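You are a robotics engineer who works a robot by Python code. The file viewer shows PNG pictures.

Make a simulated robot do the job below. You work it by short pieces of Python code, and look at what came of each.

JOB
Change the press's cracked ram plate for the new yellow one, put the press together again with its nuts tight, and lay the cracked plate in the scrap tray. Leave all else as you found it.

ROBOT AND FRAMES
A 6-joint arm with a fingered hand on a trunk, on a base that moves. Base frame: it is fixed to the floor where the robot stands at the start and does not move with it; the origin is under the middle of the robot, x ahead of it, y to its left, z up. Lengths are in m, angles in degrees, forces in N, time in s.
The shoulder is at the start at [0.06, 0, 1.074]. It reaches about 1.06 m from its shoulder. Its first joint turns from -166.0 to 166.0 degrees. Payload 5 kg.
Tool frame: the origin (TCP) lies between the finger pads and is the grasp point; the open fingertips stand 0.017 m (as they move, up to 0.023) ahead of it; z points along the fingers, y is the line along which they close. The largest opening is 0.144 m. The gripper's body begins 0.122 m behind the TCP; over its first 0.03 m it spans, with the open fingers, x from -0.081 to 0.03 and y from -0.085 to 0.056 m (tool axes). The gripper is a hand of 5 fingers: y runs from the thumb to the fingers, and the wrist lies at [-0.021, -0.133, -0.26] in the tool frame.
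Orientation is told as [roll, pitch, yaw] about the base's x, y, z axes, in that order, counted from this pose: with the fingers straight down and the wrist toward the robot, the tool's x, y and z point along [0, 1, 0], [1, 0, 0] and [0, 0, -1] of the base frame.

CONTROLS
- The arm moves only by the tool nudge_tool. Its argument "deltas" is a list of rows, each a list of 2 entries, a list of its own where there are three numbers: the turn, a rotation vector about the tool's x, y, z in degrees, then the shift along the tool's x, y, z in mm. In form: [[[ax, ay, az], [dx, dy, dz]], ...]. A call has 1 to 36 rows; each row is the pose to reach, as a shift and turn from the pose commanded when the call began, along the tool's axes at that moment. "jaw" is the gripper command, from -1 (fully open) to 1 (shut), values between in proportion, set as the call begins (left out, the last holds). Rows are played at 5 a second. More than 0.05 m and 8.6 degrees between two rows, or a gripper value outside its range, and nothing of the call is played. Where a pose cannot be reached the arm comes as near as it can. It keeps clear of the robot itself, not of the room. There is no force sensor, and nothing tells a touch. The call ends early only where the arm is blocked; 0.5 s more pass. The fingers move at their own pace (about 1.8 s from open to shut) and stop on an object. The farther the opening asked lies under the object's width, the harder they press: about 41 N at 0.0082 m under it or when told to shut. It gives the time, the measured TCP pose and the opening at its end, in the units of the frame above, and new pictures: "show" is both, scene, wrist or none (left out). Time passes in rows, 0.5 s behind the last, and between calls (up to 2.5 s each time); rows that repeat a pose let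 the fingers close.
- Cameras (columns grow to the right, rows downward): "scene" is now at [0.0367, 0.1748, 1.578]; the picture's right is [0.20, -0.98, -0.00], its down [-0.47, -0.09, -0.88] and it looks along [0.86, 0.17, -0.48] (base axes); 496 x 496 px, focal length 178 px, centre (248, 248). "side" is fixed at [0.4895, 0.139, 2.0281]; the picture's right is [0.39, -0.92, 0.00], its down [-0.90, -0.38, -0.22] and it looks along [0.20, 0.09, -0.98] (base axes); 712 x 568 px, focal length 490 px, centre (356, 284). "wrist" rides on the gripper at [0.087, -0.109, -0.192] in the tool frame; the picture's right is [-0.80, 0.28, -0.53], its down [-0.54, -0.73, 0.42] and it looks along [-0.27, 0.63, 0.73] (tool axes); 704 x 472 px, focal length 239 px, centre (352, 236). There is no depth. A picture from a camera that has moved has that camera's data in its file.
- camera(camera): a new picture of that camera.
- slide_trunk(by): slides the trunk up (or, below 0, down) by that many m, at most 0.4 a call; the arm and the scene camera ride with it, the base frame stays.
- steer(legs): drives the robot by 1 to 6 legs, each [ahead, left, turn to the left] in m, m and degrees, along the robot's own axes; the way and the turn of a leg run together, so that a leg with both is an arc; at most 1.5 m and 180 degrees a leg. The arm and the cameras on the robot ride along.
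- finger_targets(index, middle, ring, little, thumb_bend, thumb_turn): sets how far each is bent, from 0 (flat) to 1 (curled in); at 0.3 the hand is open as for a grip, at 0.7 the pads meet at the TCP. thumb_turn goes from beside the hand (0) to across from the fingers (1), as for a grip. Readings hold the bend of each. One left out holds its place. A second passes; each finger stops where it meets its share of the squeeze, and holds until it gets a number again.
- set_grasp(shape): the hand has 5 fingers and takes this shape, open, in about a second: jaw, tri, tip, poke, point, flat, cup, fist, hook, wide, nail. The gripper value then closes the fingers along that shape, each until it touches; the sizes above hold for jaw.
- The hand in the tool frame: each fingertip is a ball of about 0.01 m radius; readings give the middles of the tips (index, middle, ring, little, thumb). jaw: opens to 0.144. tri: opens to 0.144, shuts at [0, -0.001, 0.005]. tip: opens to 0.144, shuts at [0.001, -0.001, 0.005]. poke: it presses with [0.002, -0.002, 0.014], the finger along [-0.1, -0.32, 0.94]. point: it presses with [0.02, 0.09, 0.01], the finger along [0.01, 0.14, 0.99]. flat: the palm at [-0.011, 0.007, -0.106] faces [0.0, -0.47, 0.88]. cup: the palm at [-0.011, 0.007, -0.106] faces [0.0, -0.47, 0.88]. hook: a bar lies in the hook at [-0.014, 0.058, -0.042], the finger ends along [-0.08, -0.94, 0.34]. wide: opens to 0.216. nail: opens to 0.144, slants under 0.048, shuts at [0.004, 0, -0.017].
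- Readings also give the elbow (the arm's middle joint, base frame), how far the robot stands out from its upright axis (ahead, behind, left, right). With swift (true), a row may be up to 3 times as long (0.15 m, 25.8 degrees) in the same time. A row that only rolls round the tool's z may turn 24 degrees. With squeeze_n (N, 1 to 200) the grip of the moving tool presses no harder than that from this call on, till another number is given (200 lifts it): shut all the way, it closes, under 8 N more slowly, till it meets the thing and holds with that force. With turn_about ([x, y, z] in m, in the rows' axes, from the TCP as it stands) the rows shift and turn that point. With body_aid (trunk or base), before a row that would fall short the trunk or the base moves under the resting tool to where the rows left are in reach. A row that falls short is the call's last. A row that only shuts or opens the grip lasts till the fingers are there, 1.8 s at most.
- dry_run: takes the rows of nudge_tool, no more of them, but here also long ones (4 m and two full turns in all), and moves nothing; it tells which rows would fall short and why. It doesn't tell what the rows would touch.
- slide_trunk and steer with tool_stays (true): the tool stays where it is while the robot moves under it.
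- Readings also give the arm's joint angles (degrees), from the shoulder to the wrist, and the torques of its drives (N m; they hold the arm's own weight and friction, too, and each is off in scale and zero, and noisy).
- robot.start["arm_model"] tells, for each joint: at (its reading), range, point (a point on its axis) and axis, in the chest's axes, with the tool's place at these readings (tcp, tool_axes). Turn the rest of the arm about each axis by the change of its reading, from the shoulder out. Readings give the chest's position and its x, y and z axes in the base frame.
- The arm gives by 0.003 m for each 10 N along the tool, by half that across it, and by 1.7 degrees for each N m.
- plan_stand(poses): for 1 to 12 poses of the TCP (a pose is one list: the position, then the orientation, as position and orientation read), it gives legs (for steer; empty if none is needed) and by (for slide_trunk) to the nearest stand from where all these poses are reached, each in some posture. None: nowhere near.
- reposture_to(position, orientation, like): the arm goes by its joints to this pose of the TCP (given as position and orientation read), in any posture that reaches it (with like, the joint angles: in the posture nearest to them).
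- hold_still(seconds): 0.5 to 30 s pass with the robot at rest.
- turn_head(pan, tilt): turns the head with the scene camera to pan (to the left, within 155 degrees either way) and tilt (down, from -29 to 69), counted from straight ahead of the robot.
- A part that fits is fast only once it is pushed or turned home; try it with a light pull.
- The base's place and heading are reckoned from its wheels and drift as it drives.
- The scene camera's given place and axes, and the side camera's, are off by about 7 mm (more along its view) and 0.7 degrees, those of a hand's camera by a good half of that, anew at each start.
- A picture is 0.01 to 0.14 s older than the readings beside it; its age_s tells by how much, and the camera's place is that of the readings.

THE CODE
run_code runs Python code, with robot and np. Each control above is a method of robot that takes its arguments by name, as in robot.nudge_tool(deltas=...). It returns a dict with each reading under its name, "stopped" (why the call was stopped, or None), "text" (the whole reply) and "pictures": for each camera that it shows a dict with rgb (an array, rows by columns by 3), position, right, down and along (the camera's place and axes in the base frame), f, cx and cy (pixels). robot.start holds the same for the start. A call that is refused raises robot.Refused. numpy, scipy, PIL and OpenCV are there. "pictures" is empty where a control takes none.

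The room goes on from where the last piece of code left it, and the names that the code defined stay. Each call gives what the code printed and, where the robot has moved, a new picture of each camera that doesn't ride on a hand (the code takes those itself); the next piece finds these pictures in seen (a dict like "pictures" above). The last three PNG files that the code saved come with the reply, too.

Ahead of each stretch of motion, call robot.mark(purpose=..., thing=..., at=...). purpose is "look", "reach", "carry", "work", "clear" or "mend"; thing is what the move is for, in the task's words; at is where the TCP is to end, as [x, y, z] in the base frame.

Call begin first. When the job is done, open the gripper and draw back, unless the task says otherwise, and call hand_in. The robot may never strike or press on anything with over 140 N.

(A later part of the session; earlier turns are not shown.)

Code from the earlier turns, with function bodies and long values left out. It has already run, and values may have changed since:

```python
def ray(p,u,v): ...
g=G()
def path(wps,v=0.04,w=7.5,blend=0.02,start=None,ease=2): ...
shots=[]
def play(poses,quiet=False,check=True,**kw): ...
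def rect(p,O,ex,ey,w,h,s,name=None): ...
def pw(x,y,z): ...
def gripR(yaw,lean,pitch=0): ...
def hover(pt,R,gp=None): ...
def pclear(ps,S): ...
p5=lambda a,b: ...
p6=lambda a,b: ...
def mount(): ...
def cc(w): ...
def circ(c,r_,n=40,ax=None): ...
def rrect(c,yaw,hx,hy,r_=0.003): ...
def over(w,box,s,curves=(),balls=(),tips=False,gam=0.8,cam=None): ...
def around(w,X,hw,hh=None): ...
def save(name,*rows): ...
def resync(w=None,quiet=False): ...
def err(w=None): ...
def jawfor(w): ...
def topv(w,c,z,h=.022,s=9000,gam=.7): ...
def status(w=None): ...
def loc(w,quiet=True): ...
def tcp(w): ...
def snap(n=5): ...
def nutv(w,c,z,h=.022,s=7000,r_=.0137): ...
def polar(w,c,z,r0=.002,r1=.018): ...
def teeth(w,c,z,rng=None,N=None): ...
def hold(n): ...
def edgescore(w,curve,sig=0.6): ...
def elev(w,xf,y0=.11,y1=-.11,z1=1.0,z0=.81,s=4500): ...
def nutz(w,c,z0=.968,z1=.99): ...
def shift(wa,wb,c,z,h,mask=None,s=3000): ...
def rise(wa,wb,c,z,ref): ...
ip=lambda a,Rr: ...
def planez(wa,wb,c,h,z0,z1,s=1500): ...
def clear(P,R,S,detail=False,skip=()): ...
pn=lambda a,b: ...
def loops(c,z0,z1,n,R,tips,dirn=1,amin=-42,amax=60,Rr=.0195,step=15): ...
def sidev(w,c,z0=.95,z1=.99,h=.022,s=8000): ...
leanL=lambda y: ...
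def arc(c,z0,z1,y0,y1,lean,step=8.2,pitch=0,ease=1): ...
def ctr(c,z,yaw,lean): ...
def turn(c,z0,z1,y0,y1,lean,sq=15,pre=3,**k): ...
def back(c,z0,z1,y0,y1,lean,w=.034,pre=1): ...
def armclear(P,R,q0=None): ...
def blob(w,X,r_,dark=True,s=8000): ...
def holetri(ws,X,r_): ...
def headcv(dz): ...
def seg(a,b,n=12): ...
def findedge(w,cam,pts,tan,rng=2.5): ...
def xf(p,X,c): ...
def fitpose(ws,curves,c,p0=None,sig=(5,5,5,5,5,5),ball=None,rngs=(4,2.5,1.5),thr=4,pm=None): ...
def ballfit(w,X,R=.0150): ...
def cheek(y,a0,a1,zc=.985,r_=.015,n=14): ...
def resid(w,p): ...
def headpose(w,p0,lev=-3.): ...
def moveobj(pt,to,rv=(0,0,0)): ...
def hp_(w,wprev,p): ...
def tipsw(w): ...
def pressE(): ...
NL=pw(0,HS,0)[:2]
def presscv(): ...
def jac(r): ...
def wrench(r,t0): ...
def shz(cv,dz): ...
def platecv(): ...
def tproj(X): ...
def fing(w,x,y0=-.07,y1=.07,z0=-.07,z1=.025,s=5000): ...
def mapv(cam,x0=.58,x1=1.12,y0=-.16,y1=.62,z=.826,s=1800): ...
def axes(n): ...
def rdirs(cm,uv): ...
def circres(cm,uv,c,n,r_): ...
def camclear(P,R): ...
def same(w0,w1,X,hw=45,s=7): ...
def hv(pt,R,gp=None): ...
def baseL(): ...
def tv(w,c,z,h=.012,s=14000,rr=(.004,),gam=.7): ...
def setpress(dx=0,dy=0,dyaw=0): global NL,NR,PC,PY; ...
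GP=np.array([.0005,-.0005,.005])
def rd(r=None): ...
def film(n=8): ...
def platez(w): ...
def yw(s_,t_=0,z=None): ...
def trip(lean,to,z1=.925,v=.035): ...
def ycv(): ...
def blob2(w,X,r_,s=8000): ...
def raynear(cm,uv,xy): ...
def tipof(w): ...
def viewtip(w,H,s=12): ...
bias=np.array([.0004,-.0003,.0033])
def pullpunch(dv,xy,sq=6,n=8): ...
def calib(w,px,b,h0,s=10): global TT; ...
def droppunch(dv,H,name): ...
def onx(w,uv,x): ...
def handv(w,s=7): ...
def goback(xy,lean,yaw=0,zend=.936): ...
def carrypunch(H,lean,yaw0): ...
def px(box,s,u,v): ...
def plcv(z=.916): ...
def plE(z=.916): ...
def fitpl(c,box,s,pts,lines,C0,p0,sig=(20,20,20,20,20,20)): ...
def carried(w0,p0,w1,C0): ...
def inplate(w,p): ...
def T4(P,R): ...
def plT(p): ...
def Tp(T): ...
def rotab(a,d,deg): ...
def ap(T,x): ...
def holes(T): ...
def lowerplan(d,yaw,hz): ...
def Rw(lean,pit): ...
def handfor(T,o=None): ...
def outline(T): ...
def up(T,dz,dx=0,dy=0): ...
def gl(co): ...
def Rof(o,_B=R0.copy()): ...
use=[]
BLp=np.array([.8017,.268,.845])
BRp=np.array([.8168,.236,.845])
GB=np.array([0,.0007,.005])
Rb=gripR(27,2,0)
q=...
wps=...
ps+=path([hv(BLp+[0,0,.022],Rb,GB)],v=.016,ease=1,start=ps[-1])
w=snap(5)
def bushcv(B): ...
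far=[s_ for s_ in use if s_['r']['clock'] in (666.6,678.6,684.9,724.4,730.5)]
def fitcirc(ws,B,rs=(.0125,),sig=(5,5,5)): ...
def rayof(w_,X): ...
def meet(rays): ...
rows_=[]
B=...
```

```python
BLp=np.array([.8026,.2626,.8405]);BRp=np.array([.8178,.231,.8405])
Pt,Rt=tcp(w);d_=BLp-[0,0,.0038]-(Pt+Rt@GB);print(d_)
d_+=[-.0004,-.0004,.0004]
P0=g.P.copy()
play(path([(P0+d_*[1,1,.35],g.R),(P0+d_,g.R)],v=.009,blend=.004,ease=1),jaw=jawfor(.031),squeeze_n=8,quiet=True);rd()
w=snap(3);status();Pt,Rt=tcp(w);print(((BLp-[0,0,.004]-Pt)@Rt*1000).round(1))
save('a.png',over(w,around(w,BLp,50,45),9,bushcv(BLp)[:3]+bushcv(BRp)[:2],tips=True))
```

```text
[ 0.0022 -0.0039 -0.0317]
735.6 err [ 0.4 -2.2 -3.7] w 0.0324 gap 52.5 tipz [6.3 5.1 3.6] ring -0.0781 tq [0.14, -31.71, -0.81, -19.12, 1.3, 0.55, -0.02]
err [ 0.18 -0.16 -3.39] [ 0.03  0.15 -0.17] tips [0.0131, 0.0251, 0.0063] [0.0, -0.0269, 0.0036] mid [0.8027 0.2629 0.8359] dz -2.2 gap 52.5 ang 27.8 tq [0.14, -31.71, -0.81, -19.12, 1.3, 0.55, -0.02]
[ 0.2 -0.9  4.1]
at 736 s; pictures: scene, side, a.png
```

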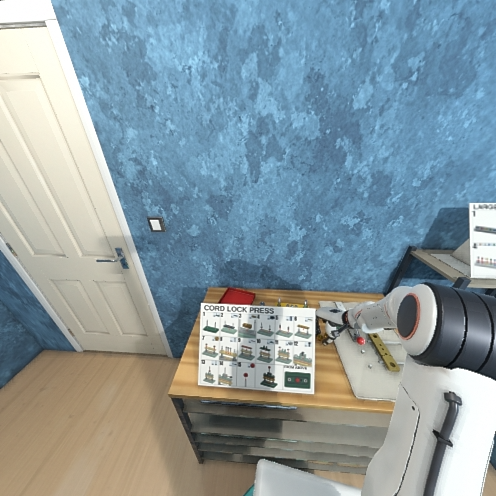

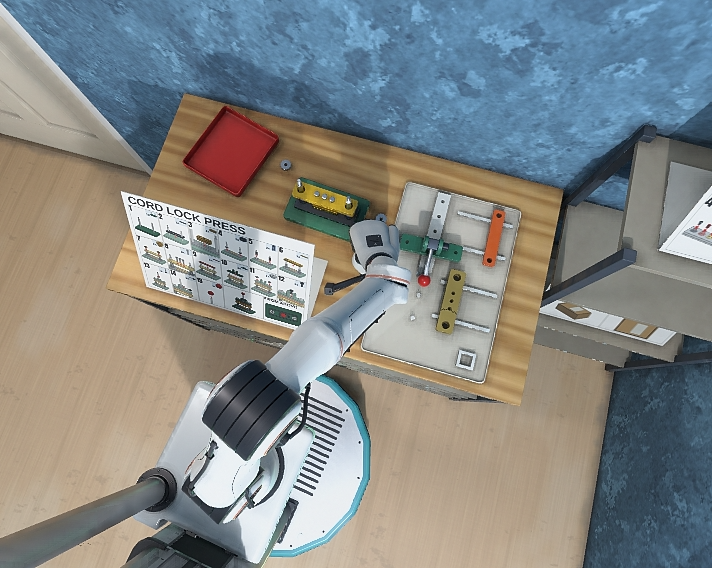

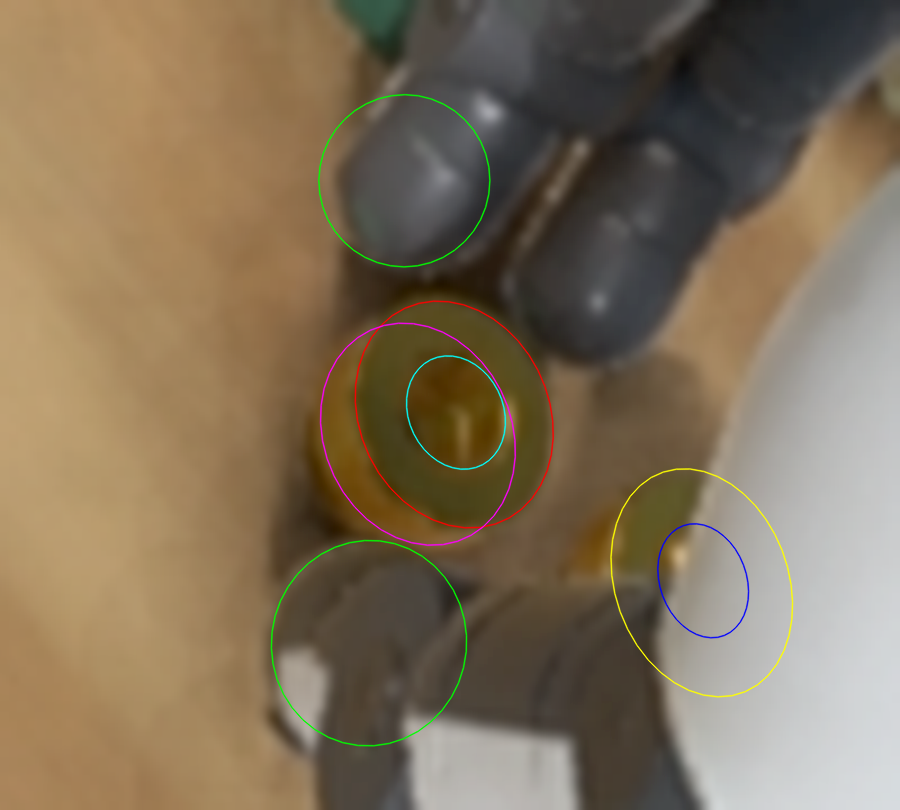

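```python
P0=g.P+g.R@[0,-.001,0]+[0,0,.0004]
play([(P0,g.R)]*6,jaw=jawfor(.010),squeeze_n=7.5,quiet=True);rd()
robot.mark(purpose='carry',thing='left bush',at=[*NL,.935])
play([(P0+[0,0,d*.001],g.R) for d in (2,6,13,22,30,35)],quiet=True);rd()
w=snap(4);status();Pt,Rt=tcp(w)
Bn=Pt+Rt@[0,.0007,.001]
save('a.png',[over(w,around(w,Bn,50,45),8,[circ(Bn,.0125),circ(Bn,.00625),circ(Bn-[0,0,.008],.0125),circ(Bn-[0,0,.018],.0092)],tips=True),over(w,around(w,Bn,25,25),14,[],gam=.6)])
```

```text
737.3 err [-1.5 -1.3 -1.6] w 0.0205 gap 39.5 tipz [5.2 4.7 3.6] ring -0.0904 tq [0.19, -30.86, -0.93, -18.84, 1.18, 0.63, 0.05]
739.0 err [-0.2 -1.4 -1.6] w 0.02 gap 38.8 tipz [5.2 5.1 3.6] ring -0.0925 tq [0.62, -29.98, -0.48, -20.35, 1.24, 0.49, 0.02]
err [-1.5   0.14 -2.13] [ 0.04  0.04 -0.18] tips [0.0118, 0.0189, 0.0052] [-0.0004, -0.0198, 0.0036] mid [0.8007 0.2623 0.8729] dz -1.5 gap 38.8 ang 27.3 tq [0.62, -29.98, -0.48, -20.35, 1.24, 0.49, 0.02]
at 739 s; pictures: scene, side, a.png
```

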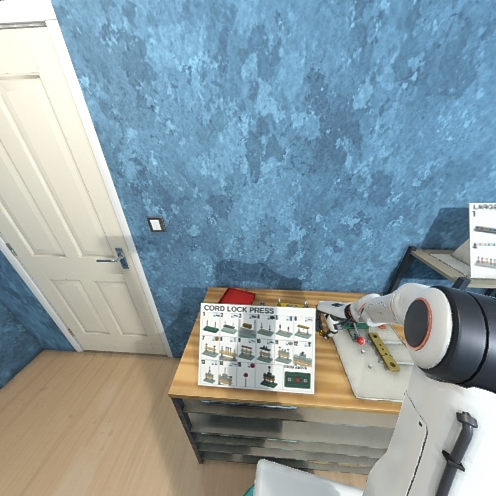

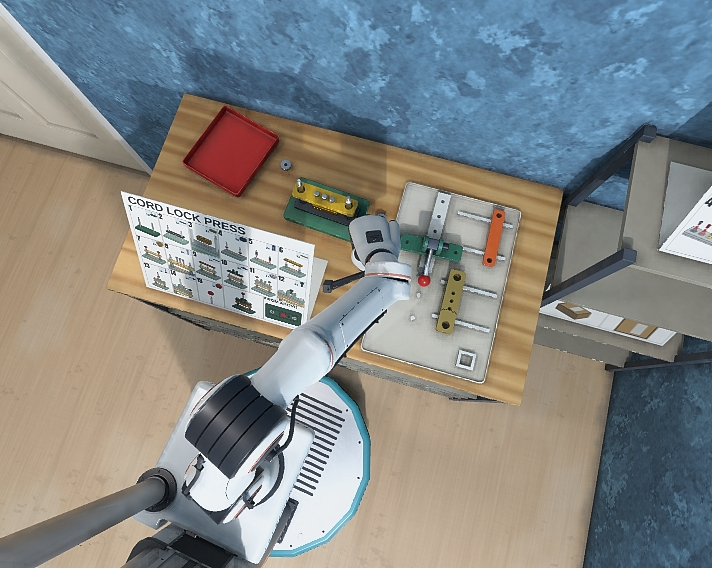

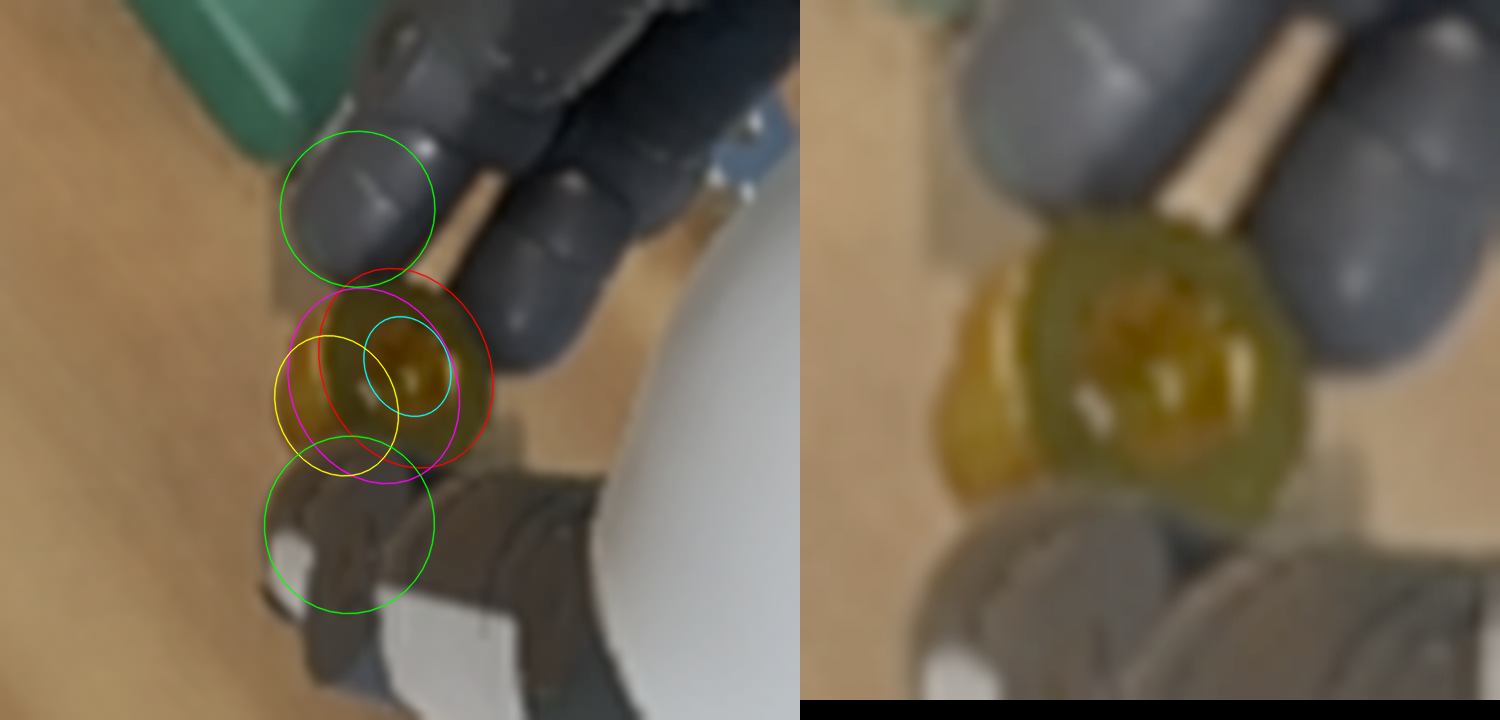

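```python
def inhand(w,uv,zt):
    P_,R_=tcp(w);o_,d_=ray(cc(w),*uv);o_=R_.T@(o_-P_);d_=R_.T@d_;return o_+d_*(zt-o_[2])/d_[2]
bx=around(w,Bn,25,25);BT=inhand(w,px(bx,14,1167-800,368),.0011);print(BT)
for yaw in (0,10,20,27):
    for z in (.99,.932):
        p_=hv([*NL,z],gripR(yaw,2,0),BT);print(yaw,z,armclear(*p_)[0],armclear(*p_)[1][4:].round(),camclear(*p_))
```

```text
[-0.0005  0.0004  0.0011]
0 0.99 0.116 [-18.  31.  10.] 0.125
0 0.932 0.061 [-19.  23.  16.] 0.084
10 0.99 0.118 [ -1.  31. -15.] 0.117
10 0.932 0.063 [  4.  22. -15.] 0.072
20 0.99 0.12 [ 13.  35. -38.] 0.113
20 0.932 0.067 [ 21.  27. -43.] 0.065
27 0.99 0.123 [ 19.  39. -52.] 0.111
27 0.932 0.071 [ 27.  32. -58.] 0.061
at 739 s; pictures: none, as the robot has not moved
```

```python
bias=np.array([.0005,.0002,.0025])
Rc=gripR(10,2,0)
wps=[hv([.808,.275,.955],gripR(26,2,0),BT),hv([.835,.35,1.003],gripR(19,2,0),BT),hv([NL[0]-.004,NL[1]-.008,1.008],Rc,BT),hv([*NL,1.0],Rc,BT)]
ps=path(wps,v=.028,w=6,blend=.018,ease=2)[:-1];ps+=path([hv([*NL,.989],Rc,BT)],v=.007,ease=1,start=ps[-1])
print(min(armclear(*p)[0] for p in ps),min(camclear(*p) for p in ps),np.array([p[0]+p[1]@BT-bias for p in ps]).round(3).tolist())
play(ps,quiet=True);rd()
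def bushview(w,N,s=11):
    P_,R_=tcp(w);B=P_+R_@BT;ax_=R_@BAX;print('top-axis',((B-[*N,0])*1000).round(1),'bottom',((B-.018*ax_-[*N,0])*1000).round(1),'err',err(w)[0])
    bx=around(w,B-[0,0,.018],34,30)
    return [over(w,bx,s,[circ(B,.0125),circ(B,.00625),circ(B-.018*ax_,.0092),circ([*N,.966],.004),circ([*N,.943],.006),circ([*N,.916],.0095)],gam=.7),over(w,bx,s,[],gam=.7)]
BAX=Rb.T@[0,0,1.]
w=snap(5);save('a.png',bushview(w,NL))
```

```text
0.116 0.07 [[0.803, 0.263, 0.885], [0.804, 0.266, 0.902], [0.806, 0.271, 0.929], [0.809, 0.278, 0.953], [0.816, 0.297, 0.969], [0.824, 0.319, 0.983], [0.832, 0.34, 0.997], [0.841, 0.363, 1.004], [0.852, 0.388, 1.005], [0.862, 0.413, 1.006], [0.873, 0.437, 1.007], [0.88, 0.452, 1.004], [0.88, 0.453, 1.001], [0.881, 0.456, 0.996], [0.882, 0.458, 0.991], [0.883, 0.459, 0.989]]
742.4 err [-1.4  1.2 -2.7] w 0.02 gap 38.8 tipz [5.2 5.1 3.6] ring -0.0925 tq [0.36, -32.5, -0.21, -25.67, 0.34, -2.07, -0.04]
top-axis [ -0.5   1.  988.8] bottom [ -0.5   1.  970.8] err [-1.03  0.83 -2.74]
at 742 s; pictures: scene, side, a.png
```

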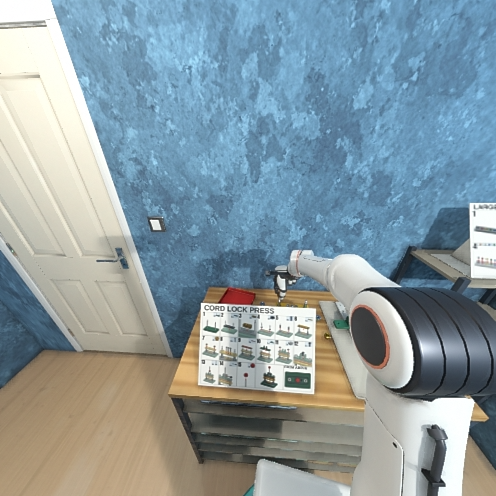

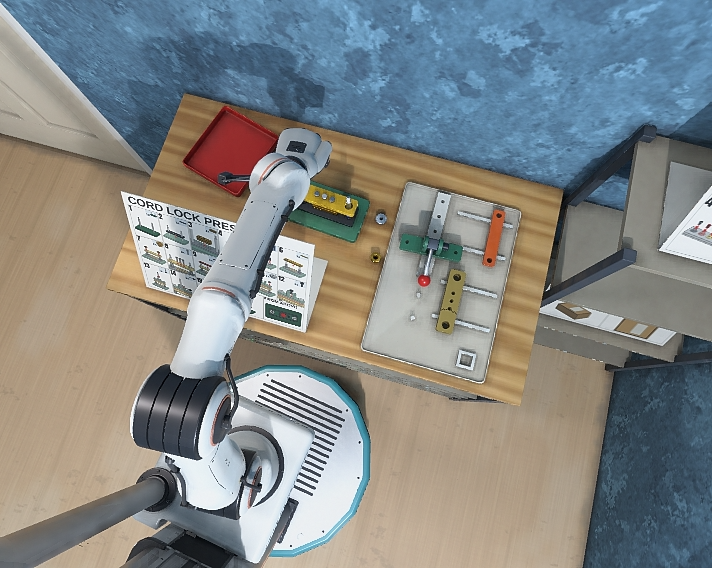

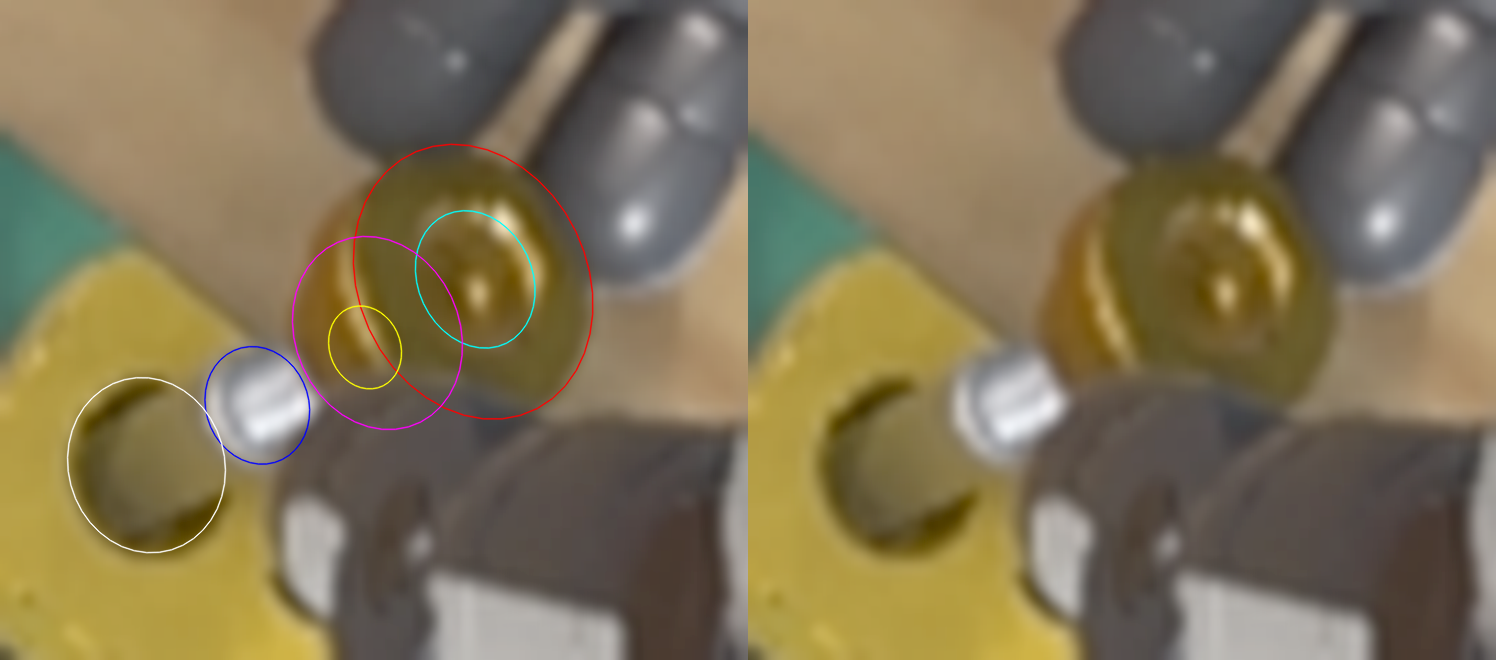

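```python
P0=g.P.copy();cor=np.array([.0002,-.0006,0])
play(path([(P0+cor+[0,0,-.005],g.R),(P0+cor+[0,0,-.0255],g.R)],v=.005,blend=.002,ease=1),quiet=True);rd()
w=snap(5);save('a.png',bushview(w,NL))
```

```text
744.1 err [-1.4 -0.  -1.7] w 0.0213 gap 38.7 tipz [4.5 5.3 3.6] ring -0.0932 tq [0.8, -33.7, -0.21, -24.85, 0.46, -2.13, -0.03]
top-axis [ -0.4   0.1 964. ] bottom [ -0.5   0.1 946. ] err [-1.14  0.49 -2.04]
at 744 s; pictures: scene, side, a.png
```

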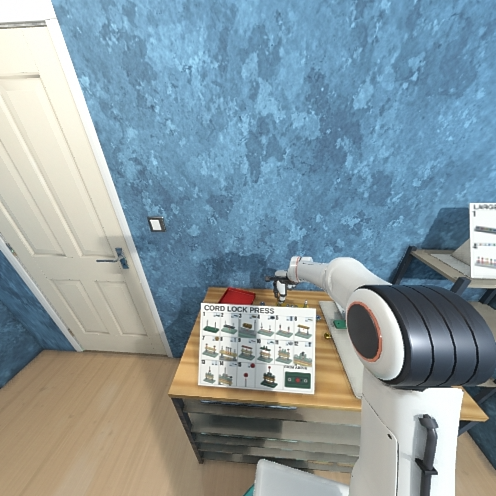

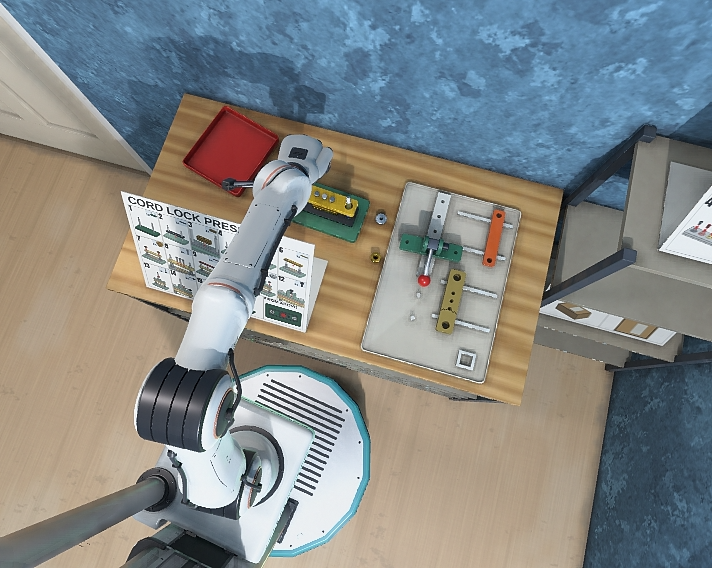

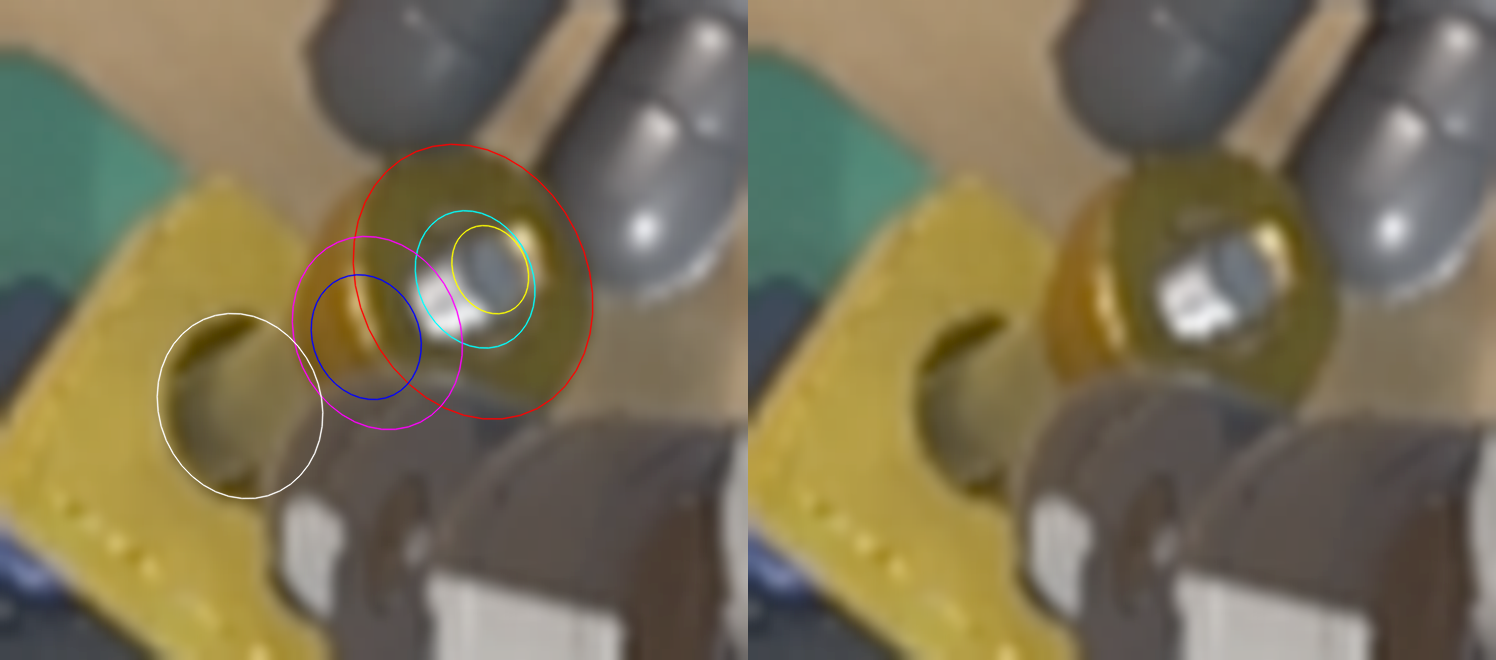

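```python
P0=g.P.copy()
play([(P0+[.0003,-.0001,-d*.001],g.R) for d in (1.5,3.5,6,9,12)],quiet=True);rd()
w=snap(4);save('a.png',bushview(w,NL))
```

```text
745.6 err [-2.1 -1.5 -1.6] w 0.02 gap 35.5 tipz [4.7 3.5 4.4] ring -0.0932 tq [0.0, -32.45, -0.26, -24.57, 0.35, -2.06, -0.01]
top-axis [ -0.3  -0.6 952.1] bottom [ -0.4  -0.6 934.1] err [-1.33 -0.1  -1.87]
at 746 s; pictures: scene, side, a.png
```

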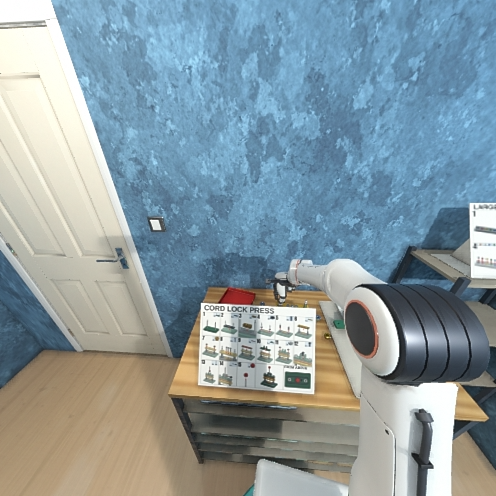

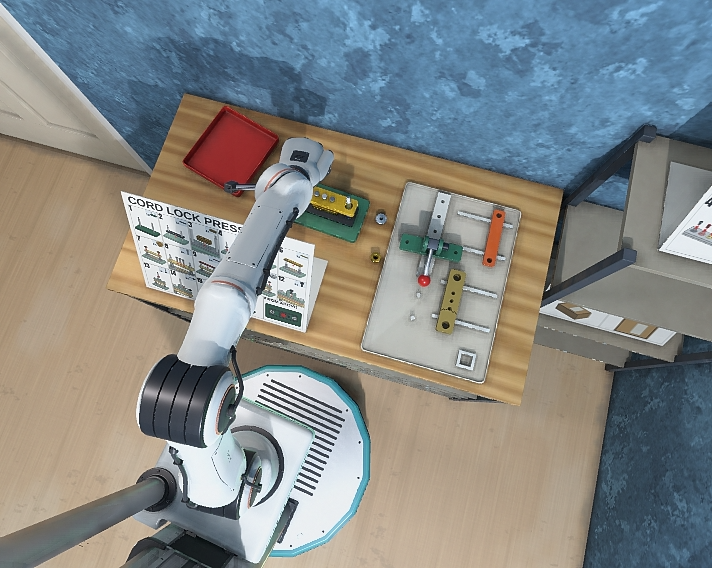

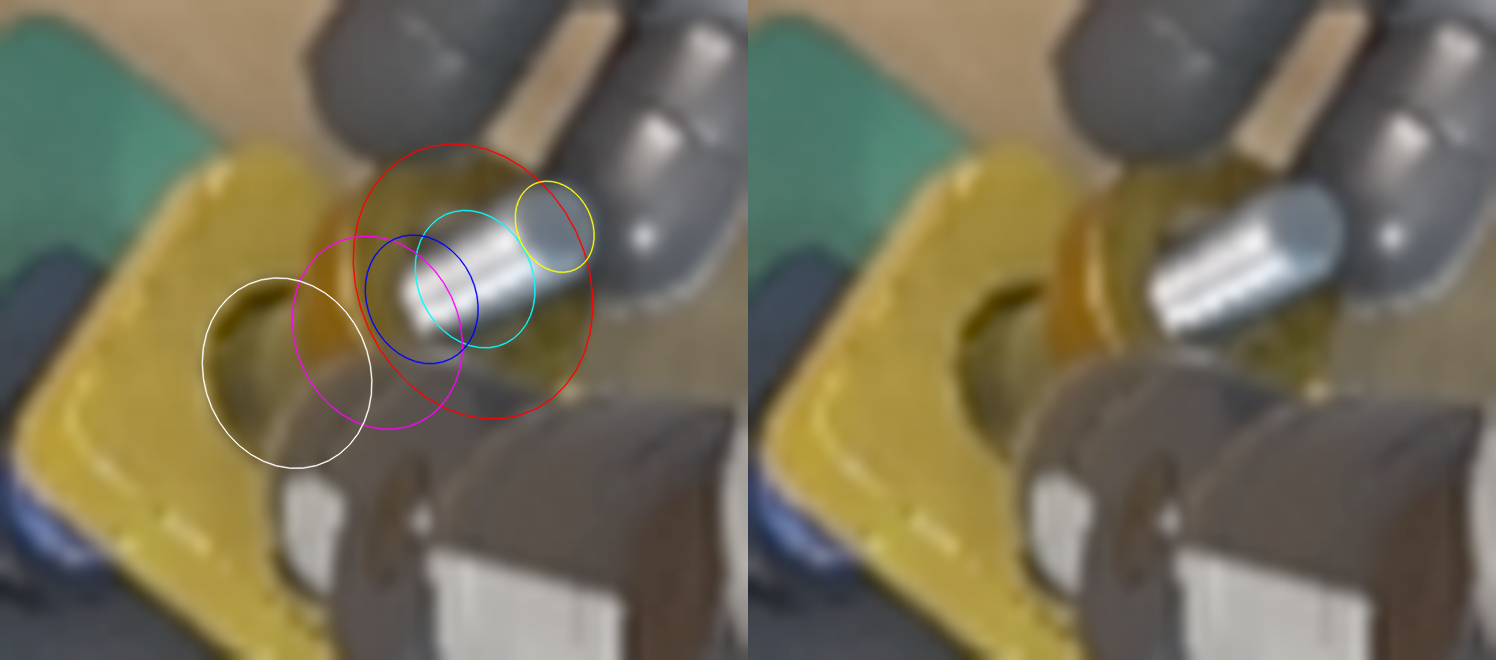

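```python
P0=g.P+[0,.0004,0]
play(path([(P0+[0,0,-.0195],g.R)],v=.005,ease=1),quiet=True);rd()
robot.mark(purpose='clear',thing='left bush',at=[*NL,.96])
P0=g.P.copy()
play([(P0,g.R)]*2+path([(P0+[0,0,.022],g.R)],v=.012,ease=1),jaw=jawfor(.034),quiet=True);rd()
w=snap(5)
def seatview(w,N,z=.924,s=11):
    B=np.array([*N,z]);bx=around(w,B,34,30)
    return [over(w,bx,s,[circ(B,.0125),circ(B,.00625),circ(B-[0,0,.008],.0125),circ([*N,.966],.004),circ([*N,.943],.006)],gam=.7),over(w,bx,s,[],gam=.7)]
save('a.png',seatview(w,NL))
```

```text
747.1 err [-2.6 -0.  -2.2] w 0.0161 gap 32.6 tipz [5.2 5.2 2.8] ring -0.0922 tq [1.02, -34.31, -0.07, -24.19, 0.45, -2.17, 0.05]
749.4 err [-2.1 -1.1 -2. ] w 0.0357 gap 55.6 tipz [4.5 4.4 3.7] ring -0.0779 tq [0.95, -32.57, -0.53, -23.45, 0.35, -1.83, -0.14]
at 749 s; pictures: scene, side, a.png
```

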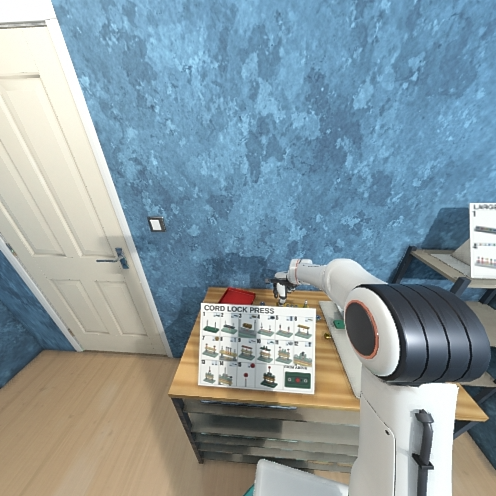

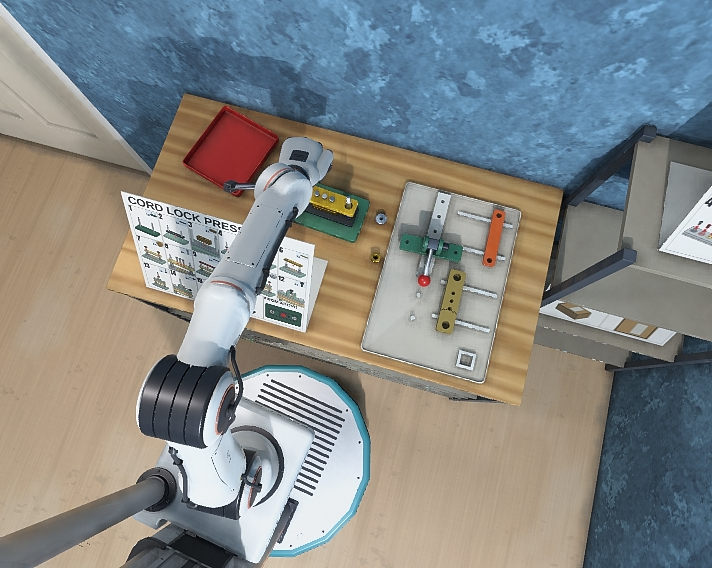

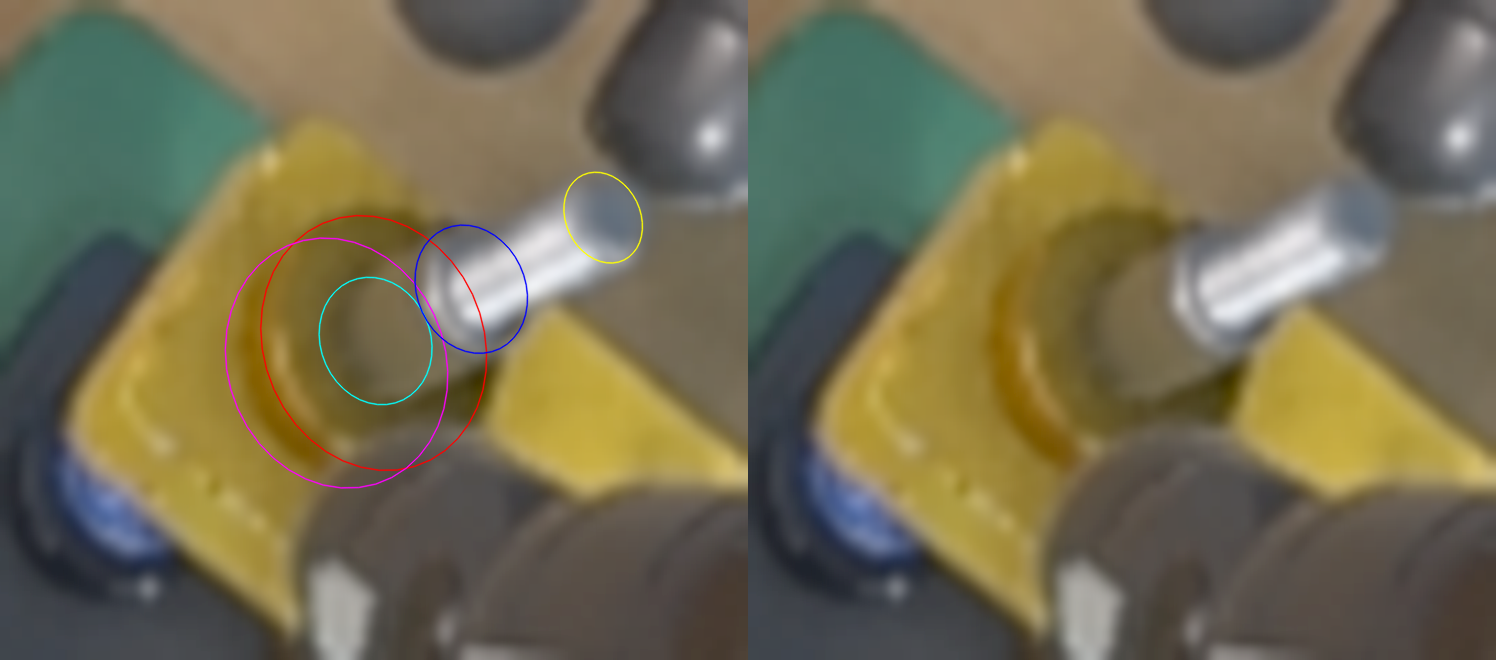

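```python
old=[s_ for s_ in shots if 395<s_['r']['clock']<600]
print([(s_['r']['clock'],s_['r']['shape'],tcp(s_)[0].round(3).tolist()) for s_ in old])
```

```text
[(395.5, 'tri', [0.983, -0.043, 0.858]), (397.6, 'tri', [0.983, -0.03, 0.842]), (403.8, 'tri', [0.891, 0.401, 0.971]), (405.3, 'tri', [0.891, 0.398, 0.91]), (406.7, 'tri', [0.892, 0.399, 0.913]), (407.6, 'tri', [0.902, 0.397, 0.932]), (416.6, 'tri', [0.887, 0.398, 0.953]), (422.6, 'tri', [0.887, 0.398, 0.953]), (425.0, 'tri', [0.891, 0.397, 0.908]), (426.9, 'tri', [0.893, 0.398, 0.928]), (433.7, 'tri', [0.892, 0.399, 0.976]), (436.1, 'tri', [0.892, 0.399, 0.976]), (437.6, 'tri', [0.886, 0.398, 0.91]), (439.5, 'tri', [0.887, 0.398, 0.912]), (440.2, 'tri', [0.887, 0.398, 0.912]), (442.1, 'tri', [0.887, 0.398, 0.911]), (443.0, 'tri', [0.887, 0.398, 0.915]), (444.5, 'tri', [0.888, 0.399, 0.913]), (445.4, 'tri', [0.887, 0.399, 0.911]), (446.8, 'tri', [0.888, 0.399, 0.929]), (451.6, 'tri', [0.887, 0.4, 0.905]), (453.1, 'tri', [0.893, 0.405, 0.929]), (458.0, 'nail', [0.889, 0.336, 0.987]), (464.1, 'nail', [0.889, 0.335, 0.946]), (465.6, 'nail', [0.891, 0.337, 0.915]), (466.7, 'nail', [0.892, 0.336, 0.907]), (468.2, 'nail', [0.893, 0.335, 0.909]), (471.4, 'nail', [0.892, 0.336, 0.916]), (472.7, 'nail', [0.89, 0.337, 0.945]), (474.0, 'nail', [0.891, 0.335, 0.979]), (477.1, 'nail', [0.819, 0.236, 0.851]), (478.6, 'nail', [0.818, 0.235, 0.834]), (482.1, 'nail', [0.818, 0.236, 0.863]), (485.8, 'nail', [0.885, 0.461, 0.917]), (488.2, 'nail', [0.884, 0.46, 0.907]), (490.1, 'nail', [0.884, 0.459, 0.943]), (493.0, 'nail', [0.883, 0.459, 0.907]), (495.4, 'nail', [0.884, 0.459, 0.908]), (497.8, 'nail', [0.883, 0.459, 0.916]), (499.8, 'nail', [0.883, 0.459, 0.916]), (503.4, 'nail', [0.884, 0.466, 0.907]), (505.9, 'nail', [0.883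, 0.466, 0.909]), (512.4, 'tip', [0.884, 0.461, 0.947]), (513.9, 'tip', [0.884, 0.457, 0.928]), (519.2, 'tip', [0.884, 0.456, 0.936]), (527.2, 'tri', [0.887, 0.4, 0.91]), (529.7, 'tri', [0.889, 0.404, 0.927]), (534.3, 'tri', [0.886, 0.399, 0.933]), (535.7, 'tri', [0.887, 0.398, 0.914]), (537.6, 'tri', [0.887, 0.398, 0.914]), (538.3, 'tri', [0.889, 0.401, 0.928]), (551.7, 'nail', [0.884, 0.459, 0.918]), (552.8, 'nail', [0.885, 0.458, 0.908]), (554.9, 'nail', [0.884, 0.458, 0.907]), (555.6, 'nail', [0.884, 0.458, 0.907]), (556.5, 'nail', [0.884, 0.458, 0.908]), (557.3, 'nail', [0.883, 0.458, 0.911]), (558.3, 'nail', [0.883, 0.458, 0.911]), (559.1, 'nail', [0.883, 0.457, 0.914]), (561.2, 'nail', [0.884, 0.458, 0.935]), (563.3, 'nail', [0.884, 0.458, 0.986]), (567.4, 'nail', [0.799, 0.271, 0.836]), (570.8, 'nail', [0.799, 0.272, 0.861]), (574.1, 'nail', [0.887, 0.413, 0.918]), (575.0, 'nail', [0.886, 0.412, 0.909]), (577.3, 'nail', [0.886, 0.412, 0.909]), (580.0, 'nail', [0.886, 0.412, 0.925]), (582.2, 'nail', [0.886, 0.412, 0.964]), (587.4, 'nail', [0.814, -0.062, 0.909]), (589.0, 'nail', [0.813, -0.06, 0.877]), (590.3, 'nail', [0.813, -0.06, 0.866]), (591.5, 'nail', [0.812, -0.061, 0.854]), (594.5, 'nail', [0.814, -0.061, 0.893]), (599.5, 'nail', [0.887, 0.39, 0.92])]
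at 749 s; pictures: none, as the robot has not moved
```

```python
o1=[s_ for s_ in shots if s_['r']['clock']==512.4][0];o2=[s_ for s_ in shots if s_['r']['clock']==490.1][0]
Wl=w
save('a.png',[seatview(o1,NL,s=8)[0],seatview(o2,NL,s=8)[0],seatview(w,NL,s=8)[0]],[seatview(o1,NL,s=8)[1],seatview(o2,NL,s=8)[1],seatview(w,NL,s=8)[1]])
def elevv(w_,N,s=16000):
    cm=cc(w_);d_=np.array([*N,0])-cm['position']*[1,1,0];d_/=np.linalg.norm(d_);ex_=np.cross(d_,[0,0,1.])
    im=rect(cm,np.array([*N,.975])-ex_*.018,ex_,np.array([0,0,-1.]),.036,.085,s*.6).copy()
    return im
save('b.png',[elevv(x_,NL) for x_ in (o1,o2,w)])
```

```text
at 749 s; pictures: a.png, b.png
```

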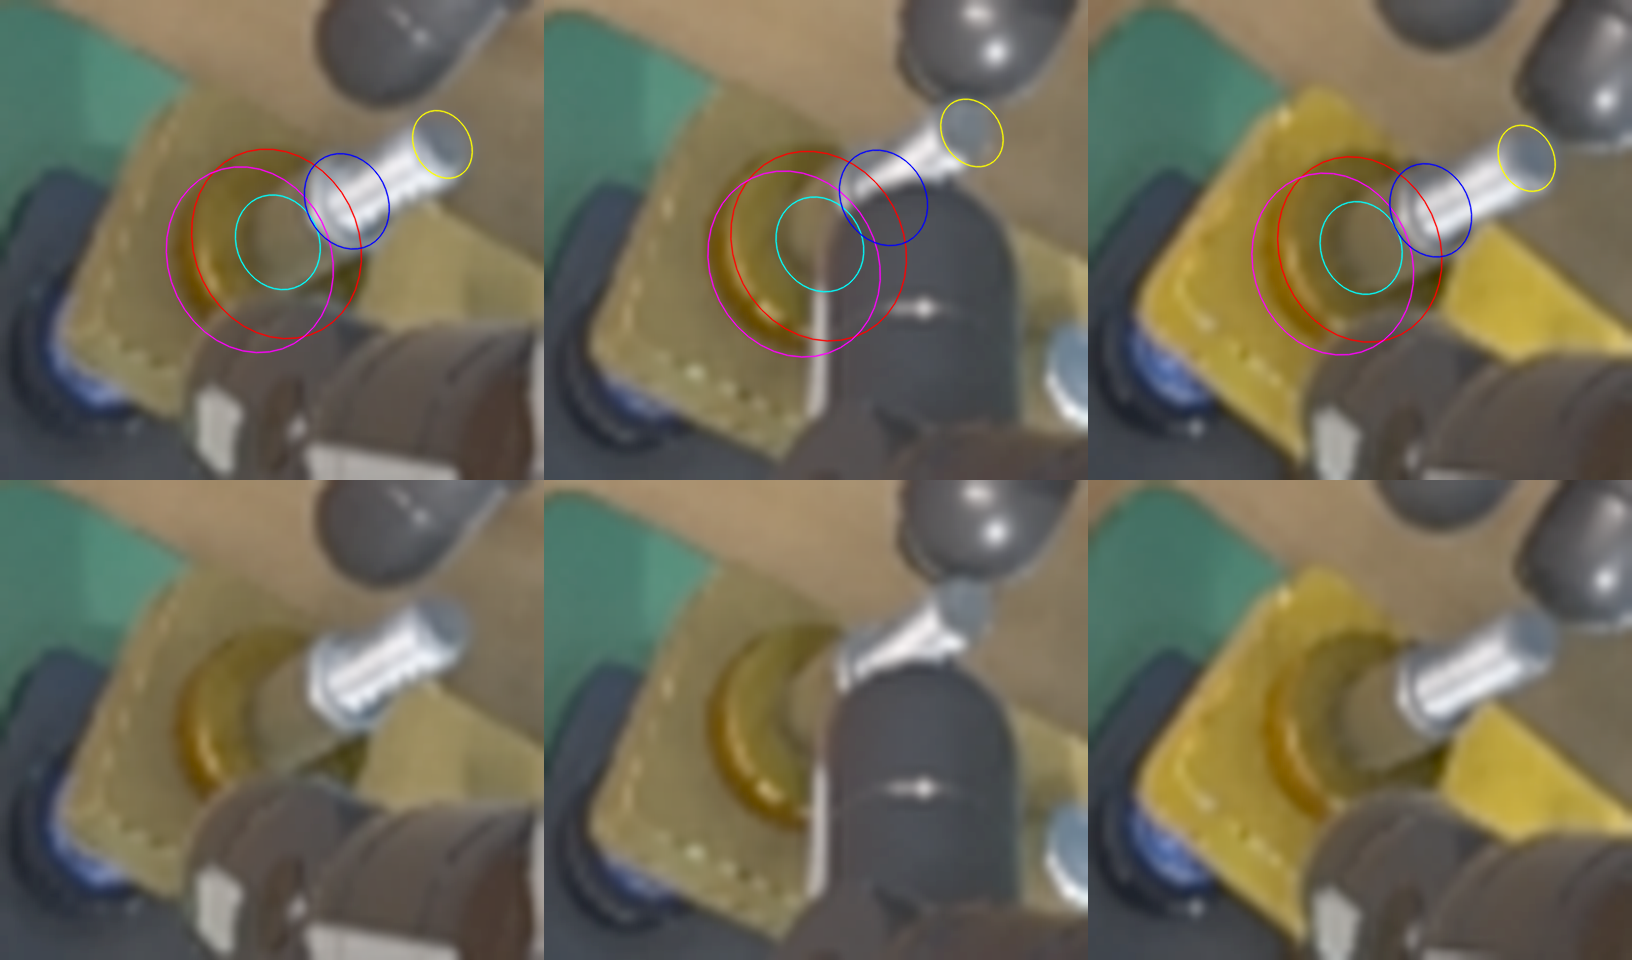

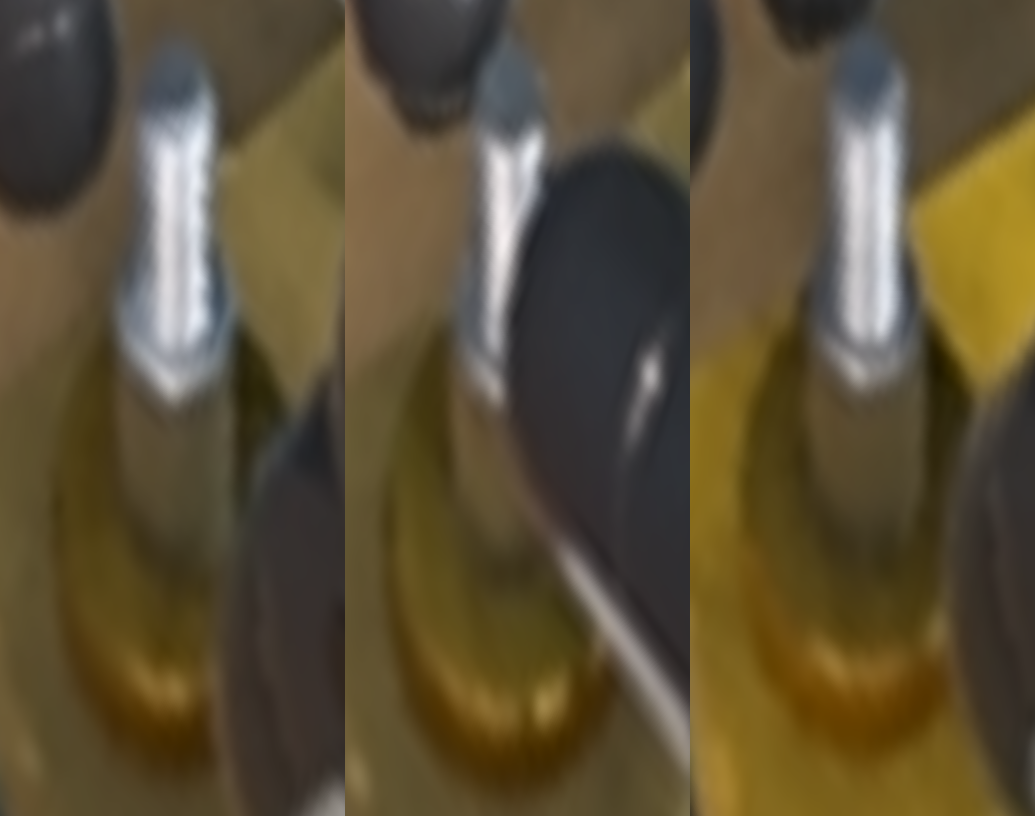

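```python
Rb=gripR(22,2,0);BRp=np.array([.8178,.231,.8405])
robot.mark(purpose='reach',thing='right bush',at=[*BRp[:2],.842])
wps=[hv([NL[0]-.002,NL[1]-.002,.992],gripR(10,2,0),GB),hv([.835,.35,.992],gripR(16,2,0),GB),hv([.82,.25,.94],gripR(21,2,0),GB),hv(BRp+[0,0,.055],Rb,GB)]
ps=path(wps,v=.03,w=6,blend=.014,ease=2)[:-1];ps+=path([hv(BRp+[0,0,.02],Rb,GB)],v=.016,ease=1,start=ps[-1])
print(min(armclear(*p)[0] for p in ps),min(camclear(*p) for p in ps),np.array([p[0]+p[1]@GB-bias for p in ps]).round(3).tolist())
play(ps,quiet=True);rd()
w=snap(5);status()
def bushcv(B): return [circ(B,.0125),circ(B,.00625),circ(B-[0,0,.008],.0125),circ(B-[0,0,.018],.0092)]
save('a.png',[over(w,around(w,BRp,45,40),8,bushcv(BRp),tips=True),tv(w,BRp,.8405,h=.02,s=14000,rr=(.00625,.0125))])
```

```text
0.092 0.077 [[0.883, 0.459, 0.96], [0.882, 0.458, 0.979], [0.875, 0.442, 0.992], [0.863, 0.416, 0.992], [0.852, 0.389, 0.992], [0.84, 0.362, 0.992], [0.833, 0.336, 0.985], [0.829, 0.31, 0.971], [0.825, 0.285, 0.958], [0.821, 0.259, 0.945], [0.819, 0.242, 0.922], [0.818, 0.235, 0.904], [0.818, 0.234, 0.897], [0.818, 0.233, 0.882], [0.818, 0.232, 0.868], [0.818, 0.231, 0.86]]
753.5 err [-0.5 -0.7 -2.8] w 0.0357 gap 55.6 tipz [4.5 4.4 3.7] ring -0.0779 tq [0.59, -31.9, -0.48, -19.95, 1.39, 0.31, 0.01]
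err [-1.19 -0.49 -2.26] [-0.14  0.28 -0.3 ] tips [0.0123, 0.0276, 0.0045] [0.0002, -0.028, 0.0037] mid [0.8162 0.2303 0.8617] dz -1.1 gap 55.6 ang 21.4 tq [0.59, -31.9, -0.48, -19.95, 1.39, 0.31, 0.01]
at 754 s; pictures: scene, side, a.png
```

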